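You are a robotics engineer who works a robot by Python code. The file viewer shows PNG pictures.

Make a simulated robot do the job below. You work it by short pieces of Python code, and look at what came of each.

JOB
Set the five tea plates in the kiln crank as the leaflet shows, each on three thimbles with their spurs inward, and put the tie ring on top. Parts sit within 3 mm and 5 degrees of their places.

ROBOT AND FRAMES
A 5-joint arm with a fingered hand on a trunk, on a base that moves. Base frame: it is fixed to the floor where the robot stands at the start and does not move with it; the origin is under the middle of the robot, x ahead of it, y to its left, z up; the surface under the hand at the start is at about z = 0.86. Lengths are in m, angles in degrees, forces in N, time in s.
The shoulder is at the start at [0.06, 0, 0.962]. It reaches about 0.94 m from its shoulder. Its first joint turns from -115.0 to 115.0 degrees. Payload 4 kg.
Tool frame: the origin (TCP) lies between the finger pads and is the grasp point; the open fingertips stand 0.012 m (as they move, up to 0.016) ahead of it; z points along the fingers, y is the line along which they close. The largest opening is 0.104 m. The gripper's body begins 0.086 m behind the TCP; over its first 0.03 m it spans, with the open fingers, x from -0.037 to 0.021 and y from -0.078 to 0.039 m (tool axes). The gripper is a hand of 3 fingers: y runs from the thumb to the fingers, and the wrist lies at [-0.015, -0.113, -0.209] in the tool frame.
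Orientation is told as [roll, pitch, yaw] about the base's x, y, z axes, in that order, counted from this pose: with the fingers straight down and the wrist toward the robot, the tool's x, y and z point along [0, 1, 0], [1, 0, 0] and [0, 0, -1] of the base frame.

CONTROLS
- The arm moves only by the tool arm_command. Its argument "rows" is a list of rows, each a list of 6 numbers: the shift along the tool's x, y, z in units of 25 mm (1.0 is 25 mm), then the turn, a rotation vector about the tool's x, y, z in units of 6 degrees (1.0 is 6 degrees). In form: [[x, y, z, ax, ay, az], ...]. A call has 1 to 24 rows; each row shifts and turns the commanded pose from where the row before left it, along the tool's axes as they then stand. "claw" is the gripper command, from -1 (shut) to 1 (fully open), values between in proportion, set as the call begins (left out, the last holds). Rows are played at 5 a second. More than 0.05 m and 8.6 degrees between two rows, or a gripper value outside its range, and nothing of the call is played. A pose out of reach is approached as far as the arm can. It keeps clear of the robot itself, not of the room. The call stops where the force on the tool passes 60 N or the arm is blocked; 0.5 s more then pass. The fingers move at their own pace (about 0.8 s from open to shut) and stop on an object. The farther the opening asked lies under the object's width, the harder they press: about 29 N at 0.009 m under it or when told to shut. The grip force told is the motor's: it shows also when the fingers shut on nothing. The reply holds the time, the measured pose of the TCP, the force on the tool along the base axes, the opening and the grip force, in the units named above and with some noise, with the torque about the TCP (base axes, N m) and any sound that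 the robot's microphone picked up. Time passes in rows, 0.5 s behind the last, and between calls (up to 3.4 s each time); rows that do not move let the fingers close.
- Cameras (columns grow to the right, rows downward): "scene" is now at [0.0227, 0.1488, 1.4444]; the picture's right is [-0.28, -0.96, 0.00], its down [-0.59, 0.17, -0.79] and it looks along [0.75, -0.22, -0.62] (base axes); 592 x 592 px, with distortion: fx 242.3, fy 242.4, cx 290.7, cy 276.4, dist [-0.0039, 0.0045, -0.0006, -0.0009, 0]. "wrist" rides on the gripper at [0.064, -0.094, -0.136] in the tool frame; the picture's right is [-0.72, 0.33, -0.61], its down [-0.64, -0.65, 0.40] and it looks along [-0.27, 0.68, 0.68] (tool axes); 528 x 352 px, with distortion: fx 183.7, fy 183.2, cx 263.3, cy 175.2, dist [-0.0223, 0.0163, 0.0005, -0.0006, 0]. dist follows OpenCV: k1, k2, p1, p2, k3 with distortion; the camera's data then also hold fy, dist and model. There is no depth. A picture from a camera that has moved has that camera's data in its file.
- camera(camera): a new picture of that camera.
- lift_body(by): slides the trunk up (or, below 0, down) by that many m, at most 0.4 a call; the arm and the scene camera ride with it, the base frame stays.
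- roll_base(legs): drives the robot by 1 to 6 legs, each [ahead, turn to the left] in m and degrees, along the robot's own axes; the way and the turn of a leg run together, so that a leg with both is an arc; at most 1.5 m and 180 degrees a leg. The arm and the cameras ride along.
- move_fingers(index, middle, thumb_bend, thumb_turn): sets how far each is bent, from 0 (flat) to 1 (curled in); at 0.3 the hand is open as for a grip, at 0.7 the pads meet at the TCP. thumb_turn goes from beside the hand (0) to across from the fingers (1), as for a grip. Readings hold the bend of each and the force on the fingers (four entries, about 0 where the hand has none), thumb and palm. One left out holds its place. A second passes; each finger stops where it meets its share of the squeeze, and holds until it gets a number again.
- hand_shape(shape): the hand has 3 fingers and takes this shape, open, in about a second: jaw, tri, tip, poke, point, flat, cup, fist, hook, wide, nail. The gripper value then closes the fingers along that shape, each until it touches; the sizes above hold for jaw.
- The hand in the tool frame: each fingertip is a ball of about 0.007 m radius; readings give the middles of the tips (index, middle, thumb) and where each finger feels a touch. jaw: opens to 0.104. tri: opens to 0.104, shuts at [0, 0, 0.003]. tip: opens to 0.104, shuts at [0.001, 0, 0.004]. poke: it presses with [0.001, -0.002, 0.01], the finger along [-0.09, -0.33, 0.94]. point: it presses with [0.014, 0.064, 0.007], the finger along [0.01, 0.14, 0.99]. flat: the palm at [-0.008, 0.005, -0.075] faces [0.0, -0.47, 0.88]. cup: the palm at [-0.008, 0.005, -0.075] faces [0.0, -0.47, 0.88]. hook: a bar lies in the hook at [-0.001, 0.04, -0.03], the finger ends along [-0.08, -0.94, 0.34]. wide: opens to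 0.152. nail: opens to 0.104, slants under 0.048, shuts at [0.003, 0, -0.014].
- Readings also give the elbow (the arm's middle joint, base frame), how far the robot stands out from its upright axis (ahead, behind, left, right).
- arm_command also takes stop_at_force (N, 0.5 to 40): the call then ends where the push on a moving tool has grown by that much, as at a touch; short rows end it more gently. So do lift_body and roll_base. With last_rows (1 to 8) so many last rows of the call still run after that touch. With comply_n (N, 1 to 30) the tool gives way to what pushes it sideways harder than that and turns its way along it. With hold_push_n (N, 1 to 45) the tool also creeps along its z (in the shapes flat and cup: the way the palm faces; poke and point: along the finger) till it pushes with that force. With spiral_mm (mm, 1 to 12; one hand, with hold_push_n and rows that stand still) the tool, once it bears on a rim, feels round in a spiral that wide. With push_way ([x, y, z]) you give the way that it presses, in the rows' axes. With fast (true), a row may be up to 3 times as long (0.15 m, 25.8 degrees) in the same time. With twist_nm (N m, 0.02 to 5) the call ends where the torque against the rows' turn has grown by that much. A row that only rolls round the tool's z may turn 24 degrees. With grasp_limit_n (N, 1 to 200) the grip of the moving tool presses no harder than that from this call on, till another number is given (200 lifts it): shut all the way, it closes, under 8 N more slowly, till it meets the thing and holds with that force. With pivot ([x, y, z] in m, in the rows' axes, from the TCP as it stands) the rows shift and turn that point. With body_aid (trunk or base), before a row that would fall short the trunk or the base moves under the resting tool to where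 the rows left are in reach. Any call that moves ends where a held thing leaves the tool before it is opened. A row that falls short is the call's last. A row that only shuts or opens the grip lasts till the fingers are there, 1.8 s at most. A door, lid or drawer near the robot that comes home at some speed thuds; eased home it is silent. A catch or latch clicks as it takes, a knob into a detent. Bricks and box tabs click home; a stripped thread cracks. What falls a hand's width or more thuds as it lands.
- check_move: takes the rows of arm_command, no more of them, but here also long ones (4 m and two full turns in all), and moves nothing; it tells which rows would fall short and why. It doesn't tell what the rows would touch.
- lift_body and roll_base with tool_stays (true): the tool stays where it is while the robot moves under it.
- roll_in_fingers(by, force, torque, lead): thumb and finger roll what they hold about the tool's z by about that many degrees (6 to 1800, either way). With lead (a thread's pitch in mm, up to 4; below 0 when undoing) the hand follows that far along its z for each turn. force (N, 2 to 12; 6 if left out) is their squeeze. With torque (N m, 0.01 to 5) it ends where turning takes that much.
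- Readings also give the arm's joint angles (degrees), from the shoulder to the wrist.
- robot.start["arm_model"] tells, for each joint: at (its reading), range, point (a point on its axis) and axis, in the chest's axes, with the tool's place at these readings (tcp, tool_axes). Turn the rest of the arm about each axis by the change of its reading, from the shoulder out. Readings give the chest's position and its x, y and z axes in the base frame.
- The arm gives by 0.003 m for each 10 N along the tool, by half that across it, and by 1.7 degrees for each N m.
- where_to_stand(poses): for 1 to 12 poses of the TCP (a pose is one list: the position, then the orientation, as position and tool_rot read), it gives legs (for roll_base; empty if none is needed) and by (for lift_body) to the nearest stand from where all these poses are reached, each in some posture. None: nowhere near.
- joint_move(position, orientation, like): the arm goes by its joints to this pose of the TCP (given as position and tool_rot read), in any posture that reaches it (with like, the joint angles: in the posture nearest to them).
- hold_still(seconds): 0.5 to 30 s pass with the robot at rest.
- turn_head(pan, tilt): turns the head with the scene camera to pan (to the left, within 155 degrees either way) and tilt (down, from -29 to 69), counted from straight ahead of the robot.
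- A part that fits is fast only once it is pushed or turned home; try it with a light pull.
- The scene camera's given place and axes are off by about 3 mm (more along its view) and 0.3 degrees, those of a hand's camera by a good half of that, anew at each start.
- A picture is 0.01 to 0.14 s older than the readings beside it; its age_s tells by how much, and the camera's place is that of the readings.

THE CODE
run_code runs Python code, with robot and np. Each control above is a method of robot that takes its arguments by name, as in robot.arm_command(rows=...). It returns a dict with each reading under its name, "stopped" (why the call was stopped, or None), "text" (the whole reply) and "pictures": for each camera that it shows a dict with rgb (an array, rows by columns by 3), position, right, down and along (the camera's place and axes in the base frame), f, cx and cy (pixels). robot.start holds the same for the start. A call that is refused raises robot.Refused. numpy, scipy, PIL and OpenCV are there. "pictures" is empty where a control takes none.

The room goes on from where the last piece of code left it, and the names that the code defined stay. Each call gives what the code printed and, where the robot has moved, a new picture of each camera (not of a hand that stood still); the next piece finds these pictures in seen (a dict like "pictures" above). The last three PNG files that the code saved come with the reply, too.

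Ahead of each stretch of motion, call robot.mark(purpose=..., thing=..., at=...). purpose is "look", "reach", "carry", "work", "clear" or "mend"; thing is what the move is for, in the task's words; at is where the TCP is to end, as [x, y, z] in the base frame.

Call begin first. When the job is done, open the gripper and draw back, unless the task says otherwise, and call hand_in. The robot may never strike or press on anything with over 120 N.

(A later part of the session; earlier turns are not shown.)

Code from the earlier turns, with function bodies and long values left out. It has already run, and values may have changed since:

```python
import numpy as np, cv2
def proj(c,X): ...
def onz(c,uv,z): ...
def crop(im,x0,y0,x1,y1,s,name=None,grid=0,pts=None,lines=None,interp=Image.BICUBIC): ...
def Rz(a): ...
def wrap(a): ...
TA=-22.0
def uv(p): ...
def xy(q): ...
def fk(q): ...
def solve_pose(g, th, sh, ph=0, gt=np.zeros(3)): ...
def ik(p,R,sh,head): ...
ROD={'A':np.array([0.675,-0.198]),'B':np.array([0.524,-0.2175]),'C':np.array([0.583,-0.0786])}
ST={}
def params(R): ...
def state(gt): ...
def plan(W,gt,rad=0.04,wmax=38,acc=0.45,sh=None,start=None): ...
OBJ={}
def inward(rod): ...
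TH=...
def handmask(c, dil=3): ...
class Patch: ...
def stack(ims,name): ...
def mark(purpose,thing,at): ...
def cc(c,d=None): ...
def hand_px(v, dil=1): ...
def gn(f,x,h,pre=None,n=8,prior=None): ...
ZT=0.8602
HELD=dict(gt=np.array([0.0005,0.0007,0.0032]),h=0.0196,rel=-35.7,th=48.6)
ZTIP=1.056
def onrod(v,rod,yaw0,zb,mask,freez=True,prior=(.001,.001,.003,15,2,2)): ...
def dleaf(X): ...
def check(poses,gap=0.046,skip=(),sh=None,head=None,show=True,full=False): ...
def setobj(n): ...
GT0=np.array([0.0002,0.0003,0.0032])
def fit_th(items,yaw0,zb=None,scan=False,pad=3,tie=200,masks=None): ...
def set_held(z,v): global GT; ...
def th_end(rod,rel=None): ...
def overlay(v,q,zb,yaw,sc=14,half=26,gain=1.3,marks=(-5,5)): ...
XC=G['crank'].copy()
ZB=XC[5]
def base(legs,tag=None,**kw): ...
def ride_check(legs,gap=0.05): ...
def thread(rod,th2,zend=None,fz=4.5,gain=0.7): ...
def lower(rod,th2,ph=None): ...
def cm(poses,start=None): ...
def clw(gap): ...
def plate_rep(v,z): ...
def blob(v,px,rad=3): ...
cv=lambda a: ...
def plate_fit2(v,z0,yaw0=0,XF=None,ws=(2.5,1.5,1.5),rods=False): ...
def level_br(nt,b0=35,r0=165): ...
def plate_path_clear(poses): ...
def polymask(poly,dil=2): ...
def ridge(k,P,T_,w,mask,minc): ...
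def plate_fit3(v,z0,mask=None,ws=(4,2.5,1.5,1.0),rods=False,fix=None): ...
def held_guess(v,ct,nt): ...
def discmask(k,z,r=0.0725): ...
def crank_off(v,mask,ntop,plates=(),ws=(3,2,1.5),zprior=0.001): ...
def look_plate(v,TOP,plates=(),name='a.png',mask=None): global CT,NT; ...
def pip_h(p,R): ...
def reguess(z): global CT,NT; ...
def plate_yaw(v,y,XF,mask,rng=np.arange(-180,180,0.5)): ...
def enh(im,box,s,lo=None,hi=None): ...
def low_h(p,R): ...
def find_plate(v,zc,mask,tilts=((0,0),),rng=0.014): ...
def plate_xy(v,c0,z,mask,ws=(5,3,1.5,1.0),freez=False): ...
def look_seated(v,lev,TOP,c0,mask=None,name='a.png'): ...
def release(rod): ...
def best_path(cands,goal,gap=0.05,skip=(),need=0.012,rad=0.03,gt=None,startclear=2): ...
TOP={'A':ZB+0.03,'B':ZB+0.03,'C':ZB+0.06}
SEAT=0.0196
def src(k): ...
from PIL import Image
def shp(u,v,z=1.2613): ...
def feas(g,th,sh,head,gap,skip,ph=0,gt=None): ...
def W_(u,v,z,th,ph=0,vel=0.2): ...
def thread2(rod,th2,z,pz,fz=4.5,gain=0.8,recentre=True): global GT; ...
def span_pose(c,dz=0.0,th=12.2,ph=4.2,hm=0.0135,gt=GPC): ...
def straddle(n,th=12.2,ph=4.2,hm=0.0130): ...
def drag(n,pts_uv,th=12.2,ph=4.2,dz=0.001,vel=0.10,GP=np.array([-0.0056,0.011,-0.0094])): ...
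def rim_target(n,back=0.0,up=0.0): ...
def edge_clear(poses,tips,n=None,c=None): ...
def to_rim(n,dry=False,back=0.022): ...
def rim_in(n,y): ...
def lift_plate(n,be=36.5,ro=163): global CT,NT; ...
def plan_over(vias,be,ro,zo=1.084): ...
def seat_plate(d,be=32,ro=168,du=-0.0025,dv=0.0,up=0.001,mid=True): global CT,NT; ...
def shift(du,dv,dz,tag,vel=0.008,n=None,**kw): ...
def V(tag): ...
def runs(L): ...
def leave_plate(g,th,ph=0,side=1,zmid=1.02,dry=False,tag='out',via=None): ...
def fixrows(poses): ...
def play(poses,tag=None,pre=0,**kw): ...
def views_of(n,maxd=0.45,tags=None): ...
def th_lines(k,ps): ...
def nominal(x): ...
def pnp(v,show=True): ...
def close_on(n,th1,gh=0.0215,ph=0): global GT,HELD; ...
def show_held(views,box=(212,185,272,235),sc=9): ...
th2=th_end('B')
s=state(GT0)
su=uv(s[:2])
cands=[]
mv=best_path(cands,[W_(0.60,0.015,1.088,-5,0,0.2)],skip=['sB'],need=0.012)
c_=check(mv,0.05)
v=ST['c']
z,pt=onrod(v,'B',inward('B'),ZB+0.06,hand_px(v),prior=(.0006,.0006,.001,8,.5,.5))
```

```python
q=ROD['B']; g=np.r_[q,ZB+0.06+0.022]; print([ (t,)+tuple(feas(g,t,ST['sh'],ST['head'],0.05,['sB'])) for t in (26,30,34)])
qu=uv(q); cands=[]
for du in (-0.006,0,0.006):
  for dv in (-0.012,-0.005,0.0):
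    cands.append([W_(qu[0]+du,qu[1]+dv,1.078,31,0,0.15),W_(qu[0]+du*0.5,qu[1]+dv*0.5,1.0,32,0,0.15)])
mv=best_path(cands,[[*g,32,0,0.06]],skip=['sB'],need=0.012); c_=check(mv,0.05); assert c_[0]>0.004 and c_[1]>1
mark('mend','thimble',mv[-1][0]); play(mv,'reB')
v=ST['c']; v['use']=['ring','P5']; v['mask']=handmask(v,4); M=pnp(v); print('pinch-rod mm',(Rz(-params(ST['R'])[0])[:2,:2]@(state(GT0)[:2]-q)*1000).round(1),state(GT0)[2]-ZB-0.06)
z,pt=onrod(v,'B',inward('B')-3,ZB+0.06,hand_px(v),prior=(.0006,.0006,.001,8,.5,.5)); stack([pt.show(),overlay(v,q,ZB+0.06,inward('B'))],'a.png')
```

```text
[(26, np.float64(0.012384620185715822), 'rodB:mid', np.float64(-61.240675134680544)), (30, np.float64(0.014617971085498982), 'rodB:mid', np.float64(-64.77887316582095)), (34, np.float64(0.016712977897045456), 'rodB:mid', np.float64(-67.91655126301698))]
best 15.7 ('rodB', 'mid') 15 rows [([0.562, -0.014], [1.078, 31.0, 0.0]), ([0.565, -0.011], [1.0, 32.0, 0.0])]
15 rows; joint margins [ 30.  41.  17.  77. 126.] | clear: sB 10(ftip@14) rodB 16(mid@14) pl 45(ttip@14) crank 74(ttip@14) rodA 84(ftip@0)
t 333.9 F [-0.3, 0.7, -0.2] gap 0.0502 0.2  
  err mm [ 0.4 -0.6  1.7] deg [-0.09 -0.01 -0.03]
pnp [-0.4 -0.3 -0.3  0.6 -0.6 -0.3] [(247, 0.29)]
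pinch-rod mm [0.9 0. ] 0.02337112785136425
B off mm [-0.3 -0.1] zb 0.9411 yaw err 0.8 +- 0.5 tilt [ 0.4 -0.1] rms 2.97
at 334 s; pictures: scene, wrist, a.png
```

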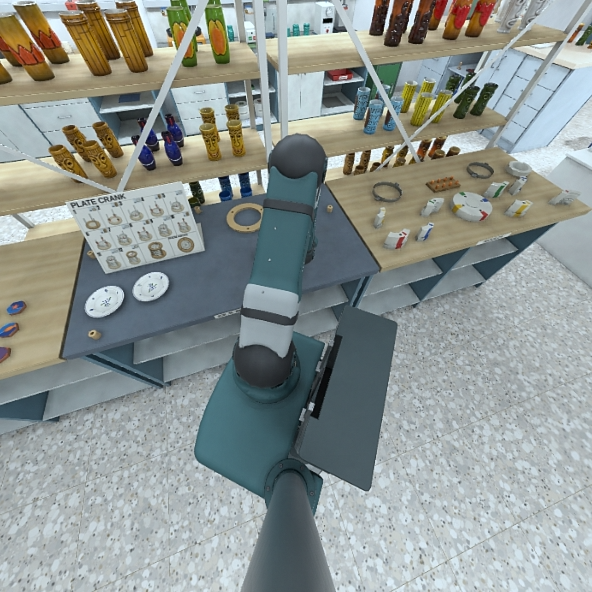

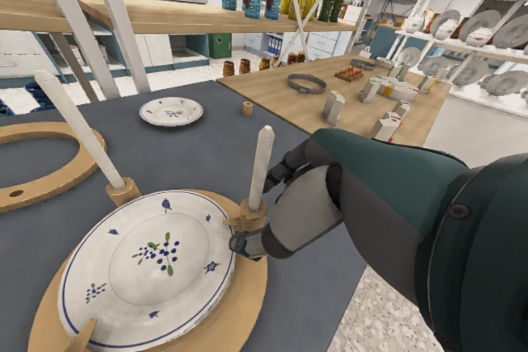

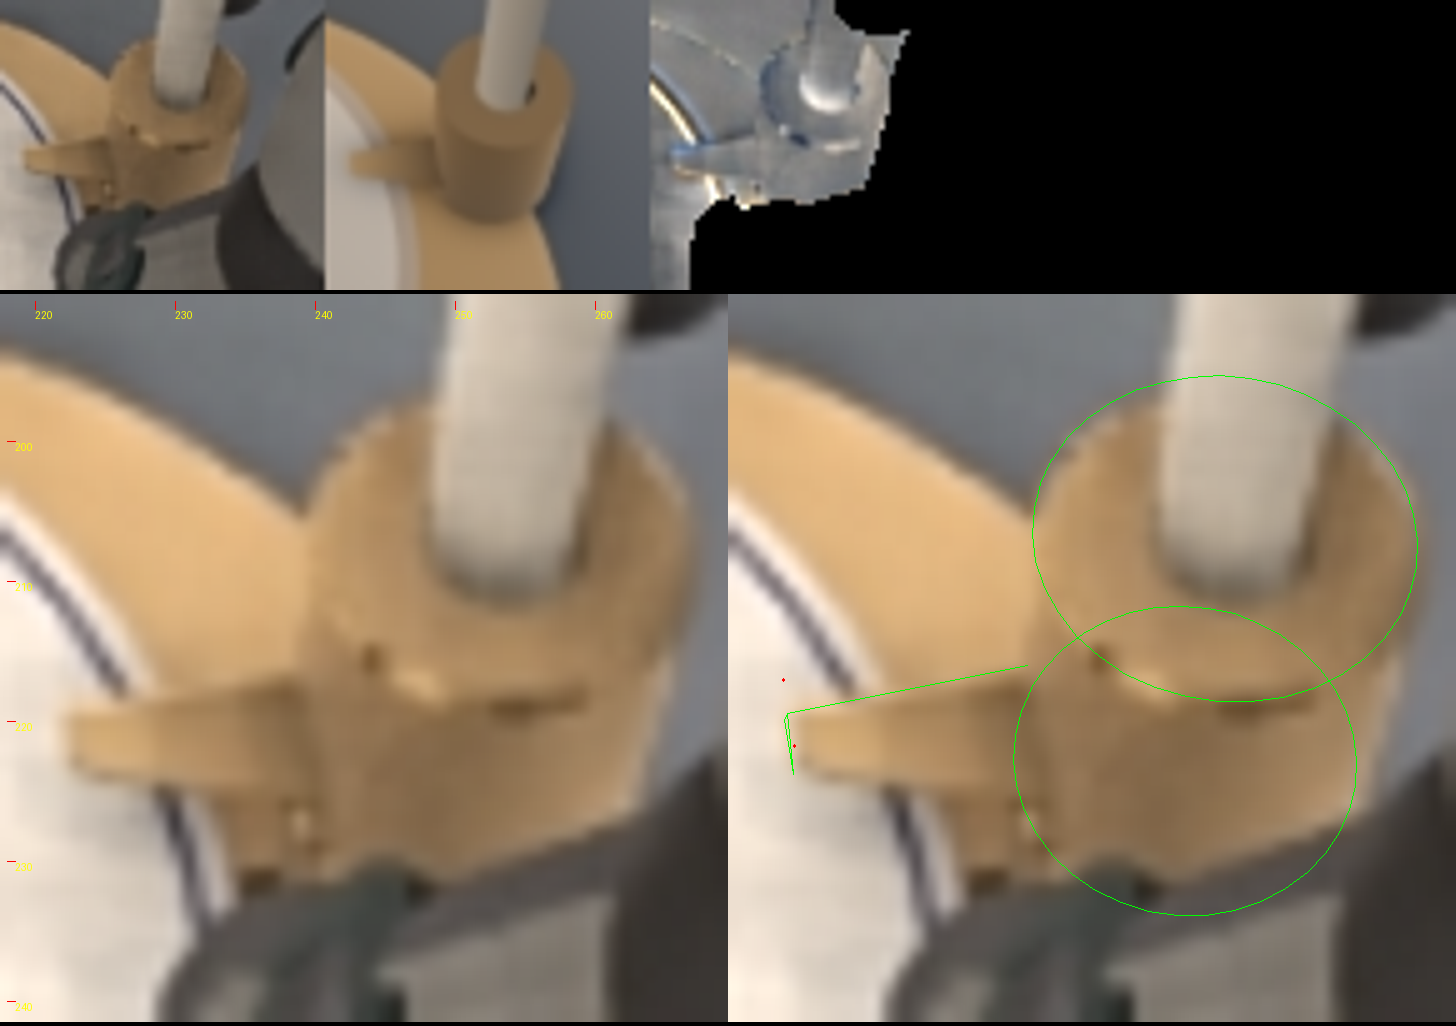

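```python
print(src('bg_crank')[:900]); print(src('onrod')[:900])
def bg2(k,dirs):
    o=np.array(k['position']); hit=lambda z,c:np.hypot(*((o+((z-o[2])/dirs[:,2])[:,None]*dirs)[:,:2]-c).T)
    rp=hit(ST['plate_top'],ST['plate_c']); pl=rp<0.0703; L=[pl,np.abs(rp-0.0669)<0.0006]
    low=np.zeros(len(dirs),bool)
    for l in range(ST['lev']-1): low|=hit(ZB+0.03*l+SEAT,XC[:2])<0.0703
    base_=(hit(ZB,XC[:2])<0.1075); L+=[low&~pl,base_&~low&~pl]; return L
def onrod2(v,rod,lev,y0=0,mask=None,prior=(.0007,.0007,.0006,8,.4,.4)):
    q=ROD[rod]; z0=[q[0],q[1],ZB+0.03*lev-0.0003,inward(rod)+y0,0,0]
    pt=Patch(v,z0,mask=hand_px(v) if mask is None else mask,pad=3,rod=[q[0],q[1],0.0049,ZTIP],bg=bg2)
    zf,sd,rms=gn(lambda y:pt.res(list(y)),z0,[.0003,.0003,.0003,1.5,1,1],pre=lambda y:pt.res(list(y),reweight=True),prior=prior); pt.res(list(zf))
    print(v['tag'],rod,'off',((zf[:2]-q)*1000).round(1),'dz',round((zf[2]-ZB-0.03*lev)*1000,1),'yaw err',round(float(wrap(zf[3]-inward(rod))),1),'+-',sd[3].round(1),zf[4:].round(1),round(rms,1)); return zf,pt
ims=[]
for t,k_ in (('outB2','B'),('reB','B'),('outB2','C'),('outC2','C')):
    zf,pt=onrod2(V(t),k_,2); ims.append(pt.show())
stack(ims,'a.png')
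```

```text
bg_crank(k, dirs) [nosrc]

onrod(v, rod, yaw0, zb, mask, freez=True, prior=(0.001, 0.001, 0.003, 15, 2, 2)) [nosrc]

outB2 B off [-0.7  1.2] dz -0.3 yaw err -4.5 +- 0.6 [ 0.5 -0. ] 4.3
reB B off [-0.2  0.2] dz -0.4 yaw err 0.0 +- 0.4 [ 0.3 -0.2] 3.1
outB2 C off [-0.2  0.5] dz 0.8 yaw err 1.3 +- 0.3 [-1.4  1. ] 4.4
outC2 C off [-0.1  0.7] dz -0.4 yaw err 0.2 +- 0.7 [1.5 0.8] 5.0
at 334 s; pictures: a.png
```

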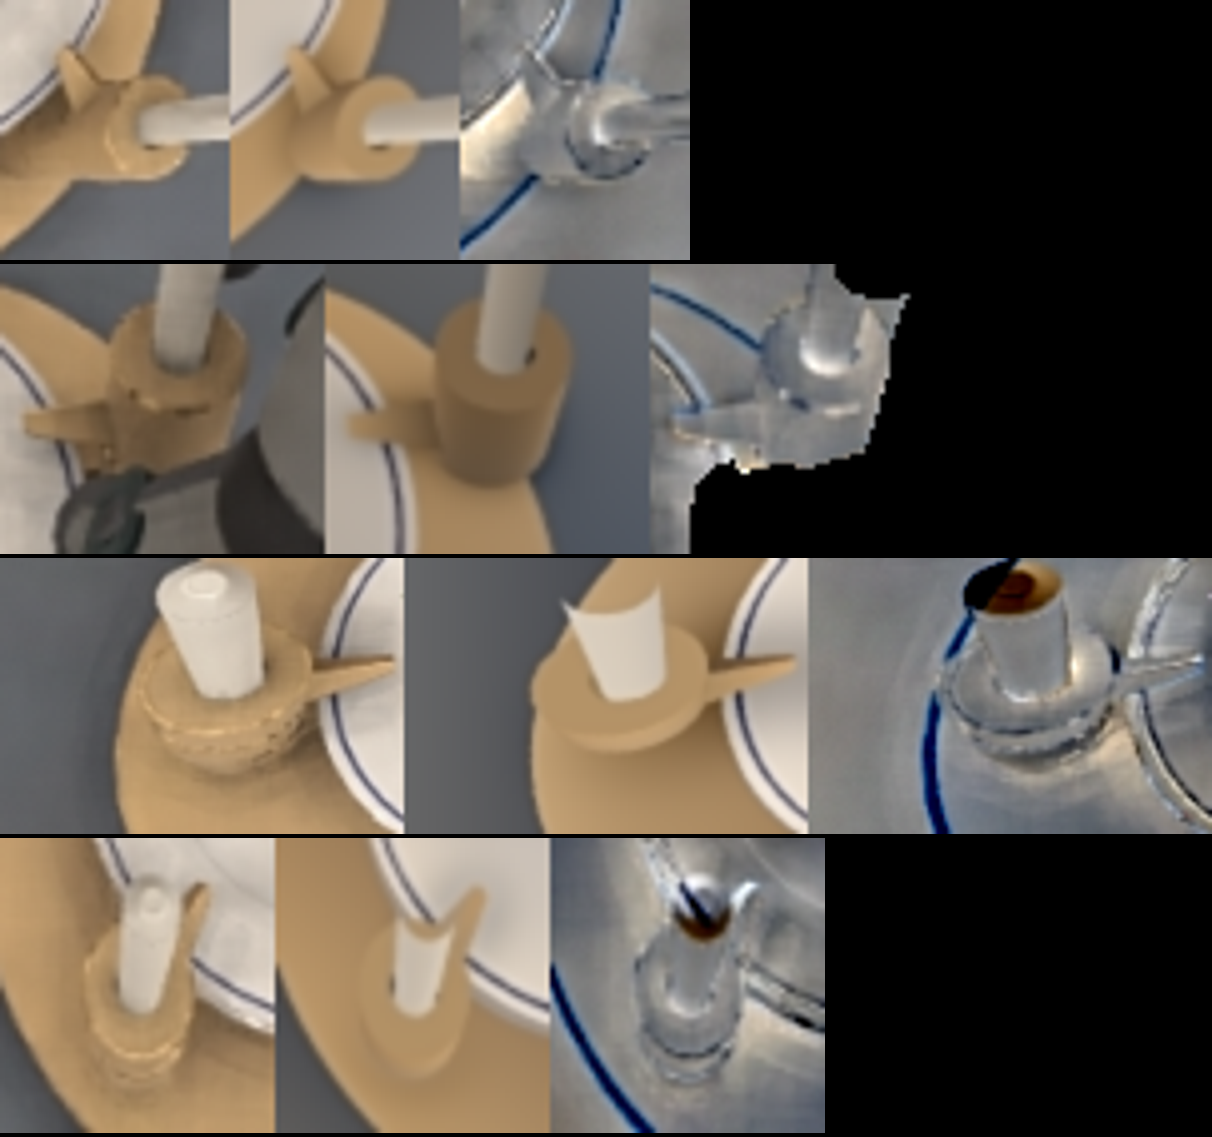

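```python
g=np.r_[TH['M3'][:2],ZT+0.0215]; out=[]
for zs in (1.16,1.21,1.2613):
  for vv in (0.04,0.07,0.10,0.13,0.16):
    for th in (15,20,25,30,35,40):
      for ph in (0,-5):
        sh=shp(0.25,vv,zs)
        try: p,R,yw,al=solve_pose(g,th,sh,ph,GT0); k=ik(p,R,sh,TA)
        except Exception as e: continue
        if k is None: continue
        rs,m=check([(p,R)],0.05,skip=['M3'],sh=sh,head=TA,show=False,full=True)
        if rs==-1: continue
        rs.pop('table'); kk=min(rs,key=lambda k:rs[k][0]); dw=np.linalg.norm(k['wrist']-sh)
        out.append((round(float(wrap(-123-yw+TA))),round(rs[kk][0]*1000),kk+':'+str(rs[kk][1]),zs,vv,th,ph,int(k['q'][3]),round(dw,3)))
out=[o for o in out if o[1]>=8 and o[0]<=-102]; out.sort(); print('\n'.join(str(o).replace('np.float64','') for o in out[:40]))
sh=shp(0.25,0.1,1.2); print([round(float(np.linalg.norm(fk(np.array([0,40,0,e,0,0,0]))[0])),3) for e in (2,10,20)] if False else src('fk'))
```

```text
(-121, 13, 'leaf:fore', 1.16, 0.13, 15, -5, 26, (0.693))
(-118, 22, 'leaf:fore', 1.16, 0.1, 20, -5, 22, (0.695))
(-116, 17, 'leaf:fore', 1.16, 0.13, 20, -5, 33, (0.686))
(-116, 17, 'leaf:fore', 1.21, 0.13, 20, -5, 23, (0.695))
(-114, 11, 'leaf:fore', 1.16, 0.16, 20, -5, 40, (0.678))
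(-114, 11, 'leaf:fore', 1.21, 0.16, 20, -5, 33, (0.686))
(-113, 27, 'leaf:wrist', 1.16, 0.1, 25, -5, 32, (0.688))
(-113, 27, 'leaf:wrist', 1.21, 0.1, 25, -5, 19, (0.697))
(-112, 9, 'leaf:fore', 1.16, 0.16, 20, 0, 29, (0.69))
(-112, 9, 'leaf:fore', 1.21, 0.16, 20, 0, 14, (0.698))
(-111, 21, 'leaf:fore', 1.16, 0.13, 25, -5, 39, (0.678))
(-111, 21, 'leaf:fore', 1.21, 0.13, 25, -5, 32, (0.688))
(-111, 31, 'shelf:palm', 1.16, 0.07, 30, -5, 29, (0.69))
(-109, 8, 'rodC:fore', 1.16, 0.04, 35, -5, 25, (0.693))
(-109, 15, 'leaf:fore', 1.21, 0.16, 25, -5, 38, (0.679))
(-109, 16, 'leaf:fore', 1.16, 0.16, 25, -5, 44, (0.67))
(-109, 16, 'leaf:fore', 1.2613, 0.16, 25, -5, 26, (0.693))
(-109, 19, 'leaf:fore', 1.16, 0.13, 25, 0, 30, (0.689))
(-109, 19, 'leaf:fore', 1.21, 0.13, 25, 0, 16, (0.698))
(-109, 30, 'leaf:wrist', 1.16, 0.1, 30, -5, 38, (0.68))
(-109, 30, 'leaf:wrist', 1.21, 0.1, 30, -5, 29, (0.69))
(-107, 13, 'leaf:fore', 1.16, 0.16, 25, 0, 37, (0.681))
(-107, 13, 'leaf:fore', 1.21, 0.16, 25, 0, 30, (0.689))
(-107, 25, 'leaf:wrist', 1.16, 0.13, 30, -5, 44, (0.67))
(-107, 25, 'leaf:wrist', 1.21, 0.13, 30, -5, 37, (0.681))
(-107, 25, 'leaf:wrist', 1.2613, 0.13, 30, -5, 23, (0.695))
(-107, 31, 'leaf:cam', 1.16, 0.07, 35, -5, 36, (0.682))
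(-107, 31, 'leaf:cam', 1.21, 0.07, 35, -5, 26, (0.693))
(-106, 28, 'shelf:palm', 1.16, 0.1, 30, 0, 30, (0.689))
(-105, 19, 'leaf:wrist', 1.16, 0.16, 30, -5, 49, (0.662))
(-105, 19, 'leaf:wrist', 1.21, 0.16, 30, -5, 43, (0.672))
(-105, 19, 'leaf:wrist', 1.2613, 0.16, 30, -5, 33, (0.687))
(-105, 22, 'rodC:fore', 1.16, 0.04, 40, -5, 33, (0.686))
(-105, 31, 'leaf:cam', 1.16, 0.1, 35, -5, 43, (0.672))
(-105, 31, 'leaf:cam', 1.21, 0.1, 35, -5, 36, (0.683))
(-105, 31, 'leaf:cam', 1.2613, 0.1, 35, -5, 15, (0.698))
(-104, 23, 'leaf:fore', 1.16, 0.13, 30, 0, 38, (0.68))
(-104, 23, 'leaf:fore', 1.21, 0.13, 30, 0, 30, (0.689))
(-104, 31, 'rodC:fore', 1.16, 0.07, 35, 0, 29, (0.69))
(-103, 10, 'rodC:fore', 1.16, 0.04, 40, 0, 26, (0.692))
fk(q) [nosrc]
at 334 s; pictures: none, as the robot has not moved
```

```python
g=np.r_[TH['M3'][:2],ZT+0.0215]
for vv,th,ph in ((0.15,25,-6),(0.15,22,-8),(0.14,22,-9),(0.15,18,-10),(0.14,20,-10)):
    sh=shp(0.25,vv); 
    try:
        p,R,yw,al=solve_pose(g,th,sh,ph,GT0); k=ik(p,R,sh,TA); rs,m=check([(p,R)],0.05,skip=['M3'],sh=sh,head=TA,show=False,full=True)
        print(vv,th,ph,'rel',round(float(wrap(-123-yw+TA))),'dw',round(np.linalg.norm(k['wrist']-sh),4),sorted([(round(x[0]*1000),k_,str(x[1])) for k_,x in rs.items()])[:3])
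    except Exception as e: print(vv,th,ph,e)
OBJ['pl']=(XC[:2].copy(),0.0705,ST['plate_top']+0.001)
gA=np.r_[ROD['A'],ZB+0.06+0.022]
for ph in (-8,):
  for u_,v_ in ((0.08,0.28),(0.085,0.31),(0.09,0.34),(0.2,0.24),(0.2,0.27),(0.2,0.30)):
    print(ph,u_,v_,[(t,round(r[0]*1000),round(float(wrap(inward('A')-TA-r[2])))) for t in (30,35,40,45,50,55) for r in [feas(gA,t,shp(u_,v_),TA+70,0.05,['sA'],ph=ph)]])
```

```text
0.15 25 -6 rel -110 dw 0.6936 [(10, 'table', 'ttip'), (18, 'leaf', 'fore'), (31, 'shelf', 'palm')]
0.15 22 -8 rel -114 dw 0.6936 [(9, 'table', 'ttip'), (16, 'leaf', 'wrist'), (31, 'shelf', 'palm')]
0.14 22 -9 rel -115 dw 0.6946 [(9, 'table', 'ttip'), (18, 'leaf', 'wrist'), (32, 'shelf', 'palm')]
0.15 18 -10 rel -118 dw 0.6939 [(8, 'table', 'ttip'), (14, 'leaf', 'wrist'), (32, 'shelf', 'palm')]
0.14 20 -10 rel -117 dw 0.6948 [(8, 'table', 'ttip'), (17, 'leaf', 'wrist'), (32, 'shelf', 'palm')]
-8 0.08 0.28 [(30, 15, -128), (35, 17, -124), (40, 17, -121), (45, 17, -118), (50, 11, -115), (55, 5, -113)]
-8 0.085 0.31 [(30, 15, -126), (35, 15, -122), (40, 12, -118), (45, 11, -115), (50, 8, -113), (55, 1, -110)]
-8 0.09 0.34 [(30, 15, -123), (35, 10, -119), (40, 6, -116), (45, 5, -113), (50, 4, -110), (55, -3, -108)]
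-8 0.2 0.24 [(30, 15, -127), (35, 17, -123), (40, 15, -120), (45, 14, -117), (50, 10, -114), (55, 4, -112)]
-8 0.2 0.27 [(30, 15, -124), (35, 13, -120), (40, 9, -117), (45, 8, -114), (50, 6, -111), (55, -1, -109)]
-8 0.2 0.3 [(30, 13, -122), (35, 7, -118), (40, 2, -114), (45, 1, -111), (50, 1, -109), (55, -6, -106)]
at 334 s; pictures: none, as the robot has not moved
```

```python
s=state(GT0); su=uv(s[:2]); cands=[]
for du in (-0.006,0,0.006):
  for dv in (-0.012,-0.005,0.0):
    cands.append([W_(su[0]+du,su[1]+dv,1.0,32,0,0.15),W_(su[0]+du,su[1]+dv,1.095,30,-2,0.2)])
mv=best_path(cands,[W_(0.73,0.17,1.10,22,-8,0.22)],skip=['sB'],need=0.012); c_=check(mv,0.05); assert c_[0]>0.004 and c_[1]>1
mark('reach','thimble',np.r_[TH['M3'][:2],ZT+0.0215]); play(mv,'outB2b')
v=ST['c']
legs=[[-0.085,-50],[0.2,0]]; rc=ride_check(legs); p0=ST['p'].copy()
r=base(legs,'nose1',tool_stays=True); print((ST['p']-p0).round(4),params(ST['R']))
```

```text
best 17.1 ('rodB', 'mid') 11 rows [([0.562, -0.009], [1.0, 32.0, 0.0]), ([0.562, -0.009], [1.095, 30.0, -2.0])]
11 rows; joint margins [ 30.  40.  16.  78. 126.] | clear: sB 10(ftip@0) rodB 17(mid@0) pl 34(ttip@0) rodA 43(ftip@7) rodC 65(ttip@6)
t 336.7 F [-0.1, -0.1, -0.1] gap 0.0502 0.0  
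  err mm [ 0.6 -0.  -0.7] deg [-0.02 -0.1  -0.06]
ride: arm (np.float64(0.034), 'rodA', 'ttip') base to uprights 0.007 end uv [0.1916 0.1485] shoulder [0.2511 0.1518] head -1.0658141036401503e-14 tcp [ 0.6071 -0.3683]
t 338.5 stop None p [0.7404, -0.1146, 1.1018] [22.2, -7.9, -53.2] F [-0.3, -1.2, -0.8] [-0.01, 0.0, -0.02] gap 0.0502 0.1
base [0.1201, 0.1488, 24.9] shoulder uv [0.1011 0.2259] 1.2610940000000002 head 46.9 q [54.8, 33.0, 0.0, 108.3, 0.0, -10.9, 29.5] {'cut short': 'leg 1'}
[ 0.0008  0.0009 -0.0003] (np.float64(-53.195563766871295), np.float64(22.187208391498693), np.float64(-7.892612403728883))
at 338 s; pictures: scene, wrist
```

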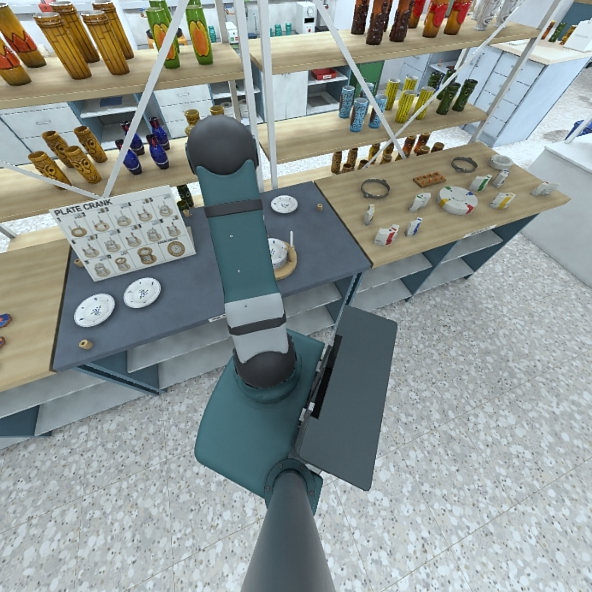

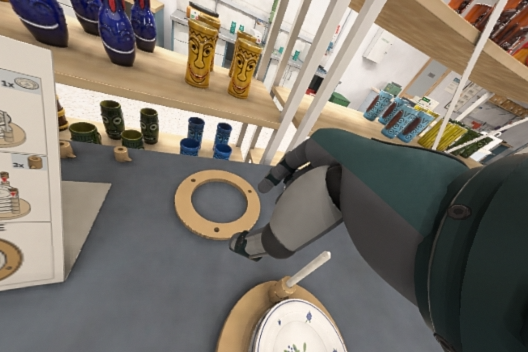

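```python
def base_uvh():
    x,y,h=ST['r']['robot x, y, heading']; return uv([x,y]),h-TA
def arc_end(c,h,a,t):
    ch=a if abs(t)<1e-6 else a*np.sinc(np.radians(t)/2/np.pi); return c+ch*np.array([np.cos(np.radians(h+t/2)),np.sin(np.radians(h+t/2))]),h+t
def legs_to(cu,hd):
    """an arc that makes the whole turn, then a straight leg"""
    c,h=base_uvh(); t=hd-h; A=np.c_[arc_end(np.zeros(2),h,1,t)[0],[np.cos(np.radians(hd)),np.sin(np.radians(hd))]]; a,s_=np.linalg.solve(A,np.array(cu)-c); return [[round(a,4),round(t,2)],[round(s_,4),0]]
legs=legs_to((0.190,0.150),0.0); print(base_uvh(),legs); rc=ride_check(legs)
if rc[0]>0.025 and rc[1]>0.005: r=base(legs,'nose1')
```

```text
(array([0.0556, 0.183 ]), 46.9) [[np.float64(-0.0852), -46.9], [np.float64(0.2104), 0]]
ride: arm (np.float64(0.033), 'rodA', 'ttip') base to uprights 0.009 end uv [0.19 0.15] shoulder [0.2525 0.1461] head -7.105427357601002e-15 tcp [ 0.6415 -0.3506]
t 346.7 stop stopped in leg 2: the robot was blocked (the scanner: something stands in the base's way); the commanded pose is now the measured one p [0.462, -0.5628, 1.1001] [22.2, -7.9, -100.1] F [0.1, -0.1, 0.3] [-0.01, 0.02, 0.02] gap 0.0502 0.1
base [0.2305, 0.0663, -21.9] shoulder uv [0.25   0.1487] 1.2623 head 0.10000000000000142 q [54.8, 33.0, 0.0, 108.4, 0.0, -10.9, 29.5] {'stops so far': 1, 'stopped in leg 2': "the robot was blocked (the scanner: something stands in the base's way); the commanded pose is now the measured one"}
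at 347 s; pictures: scene, wrist
```

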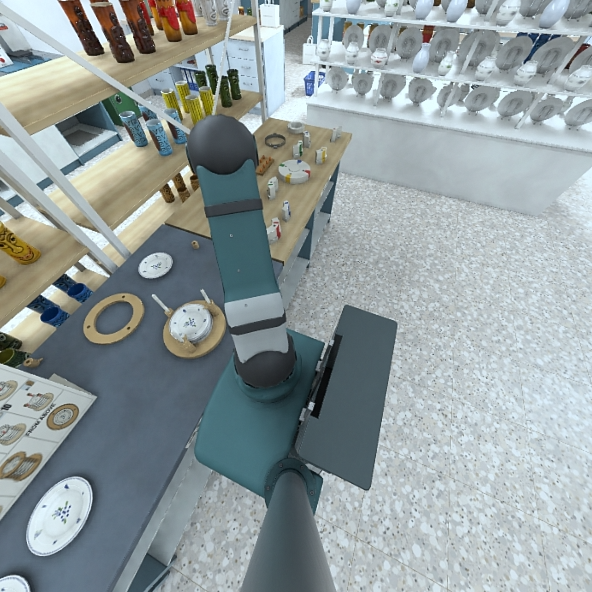

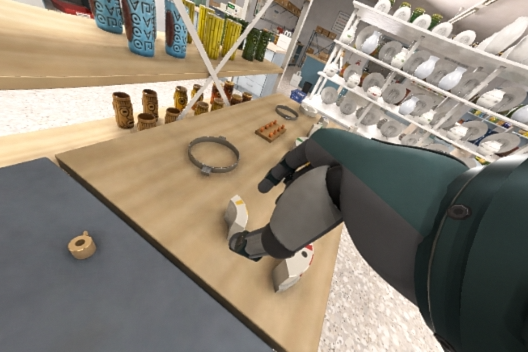

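```python
v=ST['c']; z,sd,rms,pats=fit_th([(v,(81,241))],None,scan=True); print('T4',uv(z[1:3]),wrap(z[0]-TA),sd[0],rms); TH['T4']=[z[1],z[2],z[0]]; setobj('T4'); ims=[pats[0].show()]
x=V('outB2b'); z,sd,rms,pats=fit_th([(V('gripM2'),TH['M3'][:2]),(V('hovM2'),TH['M3'][:2])],TH['M3'][2]); print('M3',uv(z[1:3]),uv(z[3:5]),wrap(z[0]-TA),sd[0],rms); TH['M3']=[z[1],z[2],z[0]]; setobj('M3'); ims+=[p.show() for p in pats]
z,sd,rms,pats=fit_th([(V('gripM2'),TH['M4'][:2])],TH['M4'][2]); print('M4',uv(z[1:3]),wrap(z[0]-TA),sd[0],rms); TH['M4']=[z[1],z[2],z[0]]; setobj('M4'); ims+=[p.show() for p in pats]
stack(ims,'a.png')
g1=np.r_[TH['M3'][:2],ZT+0.022]; th1,ph1=22,-8; ad=Rz(TA+16)[:2,0]
poses=plan([W_(0.82,0.0,1.09,th1,ph1,0.26),W_(0.93,0.27,1.02,th1,ph1,0.22),[*(g1[:2]-0.012*ad+xy([0,-0.004])),0.945,th1,ph1,0.12],[*(g1[:2]-0.004*ad),0.925,th1,ph1,0.06]],GT0,rad=[0.12,0.06,0.015,0]); print(check(poses,0.05)); r=cm(poses+plan([[*g1,th1,ph1,0.08]],GT0,start=[*(g1[:2]-0.004*ad),0.925,th1,ph1]))
```

```text
T4 [ 0.8423 -0.2723] -32.53663010877506 0.26644130870257193 2.515077943291801
M3 [1.0462 0.3796] [1.046  0.3788] -124.39576057728914 0.3011611287617318 2.570660393898342
M4 [1.0403 0.4816] -125.49023637869232 0.5183232705460636 3.8497275797843784
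25 rows; joint margins [ 58.  45.  26.  97. 143.] | clear: leaf -15(cam@21) shelf 17(finger@24) M3 26(ttip@24) table 52(ttip@24) M4 80(ttip@24)
(np.float64(-0.015349039831616087), np.float64(26.491958095617917))
every row is in reach
fingertips at the last pose, as now bent (base frame): [[1.139, -0.056, 0.886], [1.089, -0.058, 0.925], [1.083, -0.023, 0.878]]
at 347 s; pictures: scene, wrist, a.png
```

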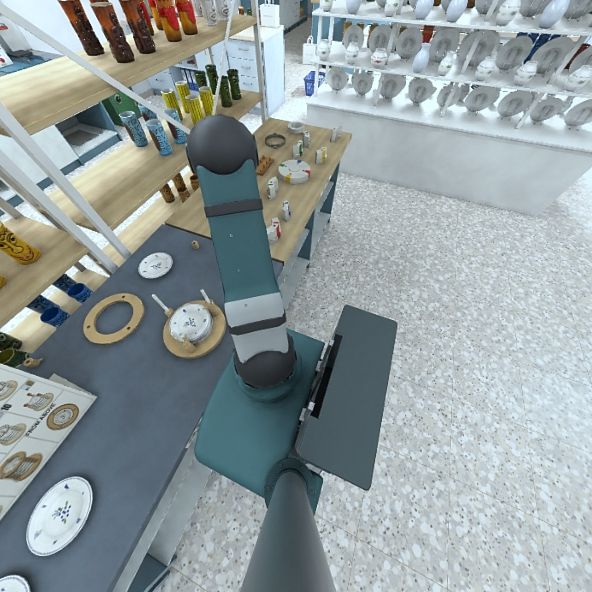

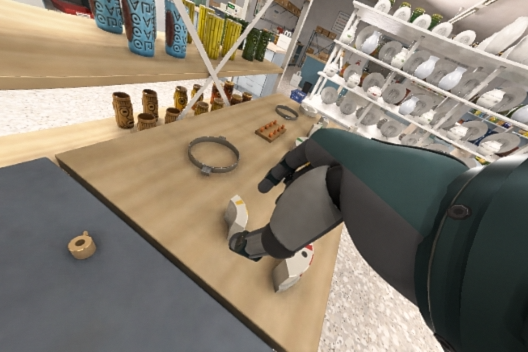

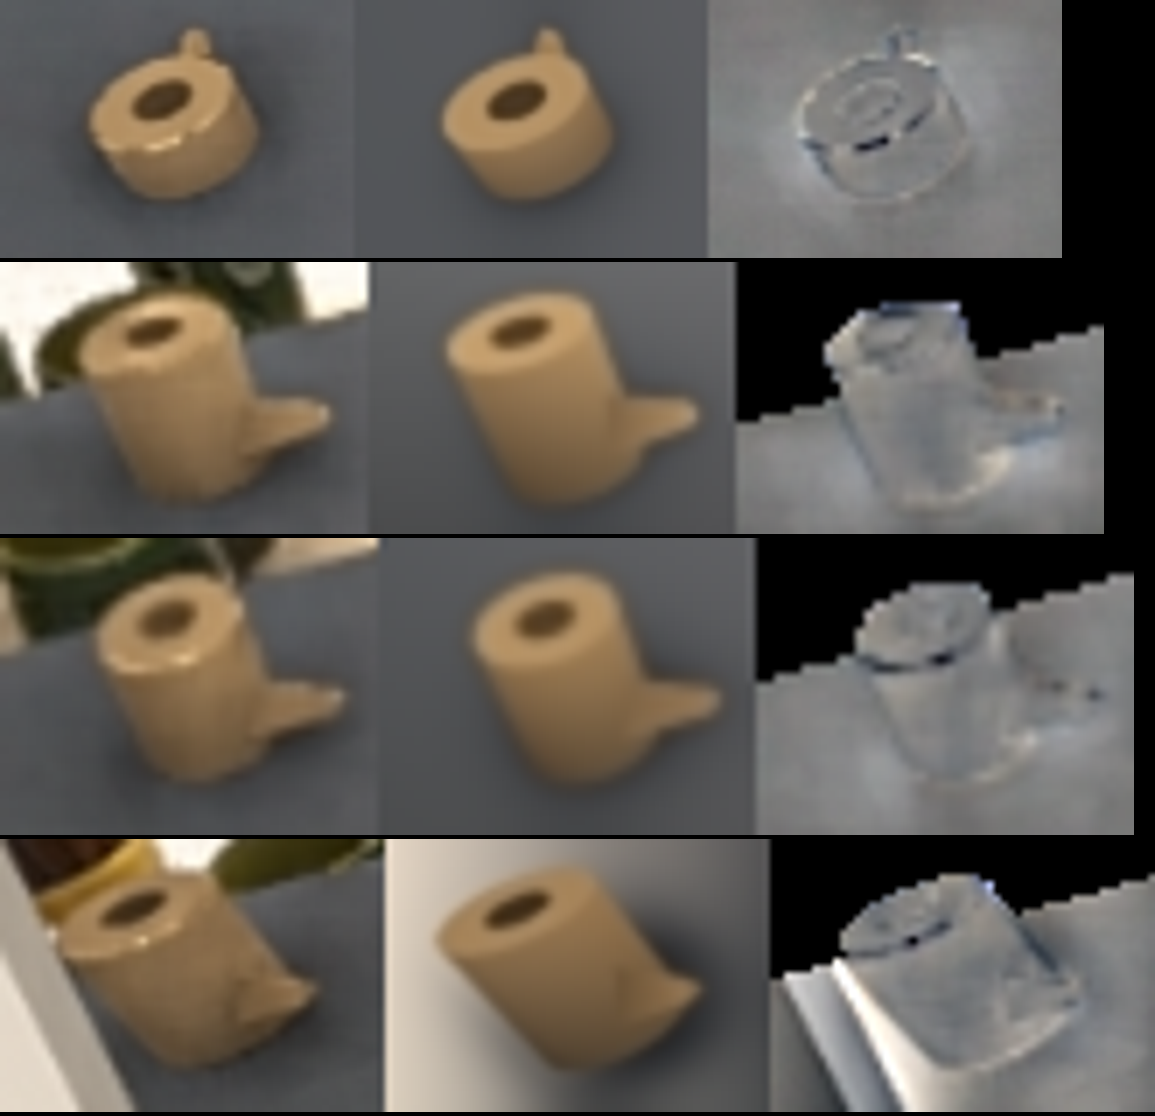

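```python
E=lambda v_,t:np.array([np.r_[xy([0.769+0.151*a,v_]),ZT+0.2633*a] for a in t])
ims=[]
for t in ('gripM2','outB2b'):
    x=V(t); k=cc(x); Xe=E(0.378,np.linspace(0,1,30)); Xe=Xe[(Xe-np.array(k['position']))@np.array(k['along'])>0.02]; U=proj(k,Xe); U=U[(np.abs(U-[264,176])<[300,220]).all(1)]
    ims.append(np.array(crop(x['rgb'],0,0,264,352,2,pts=list(U))))
stack([np.hstack(ims)],'a.png')
print([round(float(dleaf(np.array([np.r_[xy(w[:2]),w[2]]]))[0]),3) for w in ((0.92,0.35,1.1235),(0.95,0.45,1.0),(0.99,0.6,1.0),(0.95,0.42,0.88),(0.97,0.6,0.9))])
cands=[]
for u1,v1,z1 in ((0.98,0.22,0.99),(1.0,0.24,0.97),(1.02,0.25,0.95),(1.03,0.27,0.94),(1.02,0.28,0.94)):
  for u2,v2,z2 in ((1.04,0.33,0.925),(1.045,0.32,0.92),(1.035,0.34,0.92)):
    cands.append([W_(0.83,-0.02,1.085,th1,ph1,0.26),W_(u1,v1,z1,th1,ph1,0.2),W_(u2,v2,z2,th1,ph1,0.12)])
mv=best_path(cands,[[*g1[:2],0.915,th1,ph1,0.06]],need=0.014,rad=[0.12,0.04,0.015,0]); print(check(mv,0.05)); r=cm(mv)
print(check(plan([[*g1,th1,ph1,0.08]],GT0,start=[*g1[:2],0.915,th1,ph1]),0.05,skip=['M3']))
```

```text
[0.027, 0.008, 0.032, 0.016, 0.012]
best 12.9 ('leaf', 'wrist') 26 rows [([0.83, -0.02], [1.085, 22.0, -8.0]), ([1.02, 0.25], [0.95, 22.0, -8.0]), ([1.045, 0.32], [0.92, 22.0, -8.0])]
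26 rows; joint margins [ 58.  47.  29.  98. 143.] | clear: leaf 13(wrist@25) M3 16(ttip@25) shelf 16(finger@25) table 42(ttip@25) ring 70(ttip@17)
(np.float64(0.012892328314303945), np.float64(28.88351302662103))
every row is in reach
fingertips at the last pose, as now bent (base frame): [[1.139, -0.056, 0.919], [1.089, -0.058, 0.957], [1.083, -0.023, 0.911]]
3 rows; joint margins [ 98.  60.  21. 103. 143.] | clear: table 10(ttip@2) leaf 14(wrist@0) shelf 22(finger@0) M4 73(ttip@1) rodC 84(fore@2)
(np.float64(0.009614148762435937), np.float64(21.25077505073041))
at 347 s; pictures: scene, wrist, a.png
```

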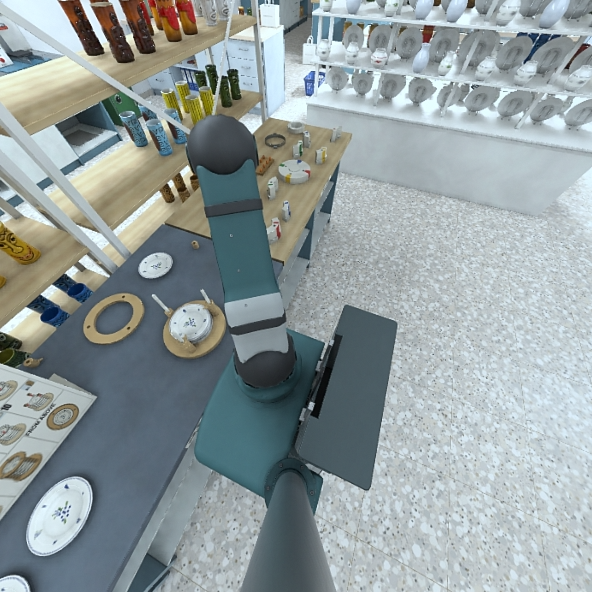

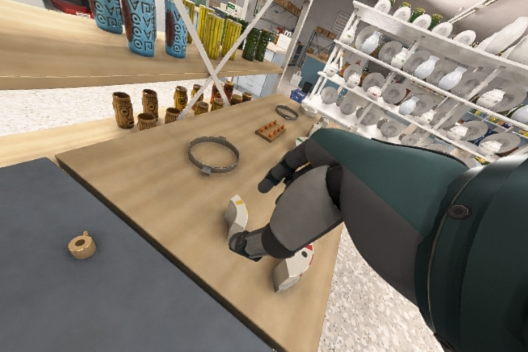

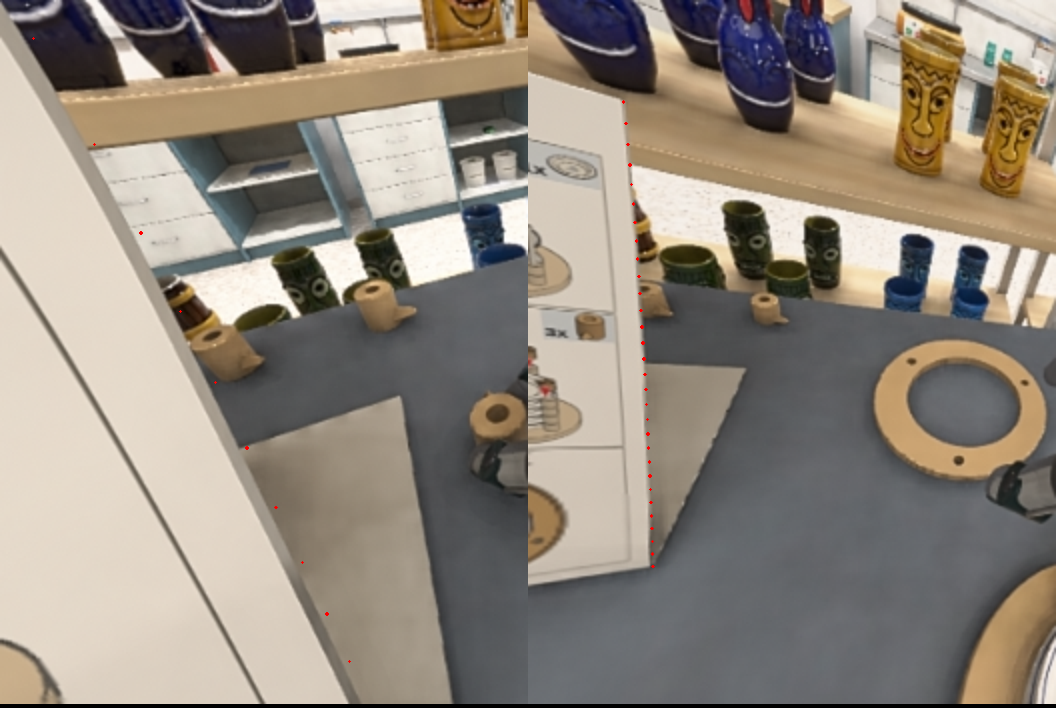

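```python
def line_uz(items):
    A=[];B=[]
    for x,pts in items:
        k=cc(x); o=np.array(k['position']); ou=np.r_[uv(o[:2])[0],o[2]]
        for px in pts:
            d=(onz(k,np.array([px]),o[2]-1)[0]-o); du=np.r_[uv(d[:2])[0],d[2]]; du/=np.linalg.norm(du); n=np.array([-du[1],du[0]]); A.append(n); B.append(n@ou)
    s=np.linalg.lstsq(np.array(A),np.array(B),rcond=None)[0]; return s,(np.array(A)@s-B).round(4)
print('bottom',line_uz([(V('gripM2'),[(47.5,73),(250,47.3)]),(V('outB2b'),[(56,82.5),(250,121)])]))
print('top',line_uz([(V('gripM2'),[(30,46),(250,26.5)]),(V('outB2b'),[(56,73),(250,111)])]))
stack([np.array(crop(V('gripM2')['rgb'],20,10,280,90,5,grid=10)),np.array(crop(V('outB2b')['rgb'],40,60,300,140,5,grid=10))],'a.png')
```

```text
bottom (array([1.1323, 0.9842]), array([-0.0023,  0.0025,  0.0036, -0.0038]))
top (array([1.1308, 1.0103]), array([-0.002 ,  0.0028,  0.0081, -0.0088]))
at 347 s; pictures: a.png
```

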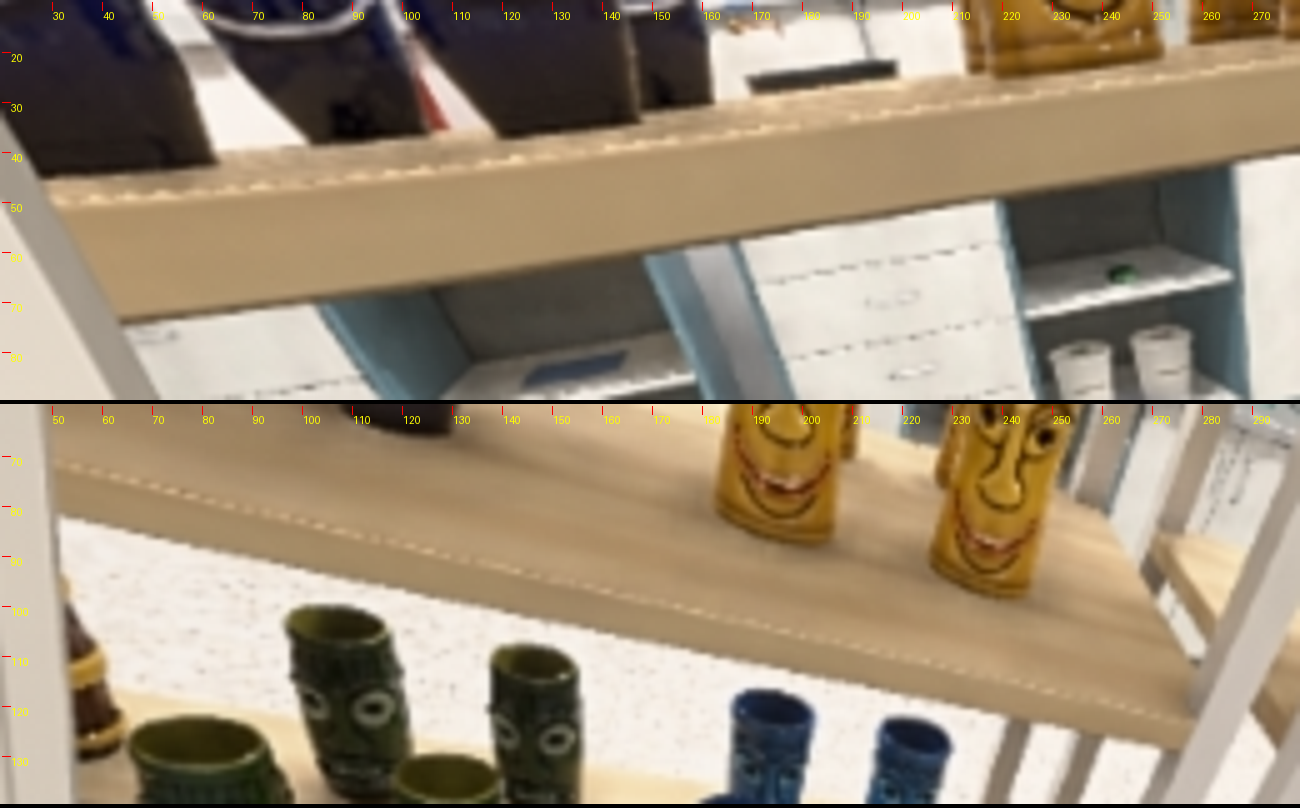

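```python
mark('reach','thimble',g1); play(mv,'hovM3')
v=ST['c']; z,sd,rms,pats=fit_th([(v,TH['M3'][:2])],TH['M3'][2]); print('uv',uv(z[1:3]),'yaw table',wrap(z[0]-TA),sd.round(4),rms); stack([pats[0].show()],'b.png')
Image.fromarray(np.clip(v['rgb']*1.2,0,255).astype(np.uint8)).resize((1320,880),Image.LANCZOS).save('a.png'); print(uv(np.array(cc(v)['position'])[:2]),cc(v)['position'][2])
```

```text
t 350.0 F [0.4, -0.8, -0.5] gap 0.0502 0.2  {'stops so far': 1}
t 353.4 F [0.1, 0.0, 0.1] gap 0.0502 0.1  {'stops so far': 1}
  err mm [ 0.3 -1.2 -1. ] deg [ 0.    0.15 -0.1 ]
uv [1.0453 0.3782] yaw table 8.744252043327151 [1.4545 0.     0.    ] 1.4994909189586336
[0.9344 0.402 ] 1.0505414551162677
at 353 s; pictures: scene, wrist, b.png, a.png
```

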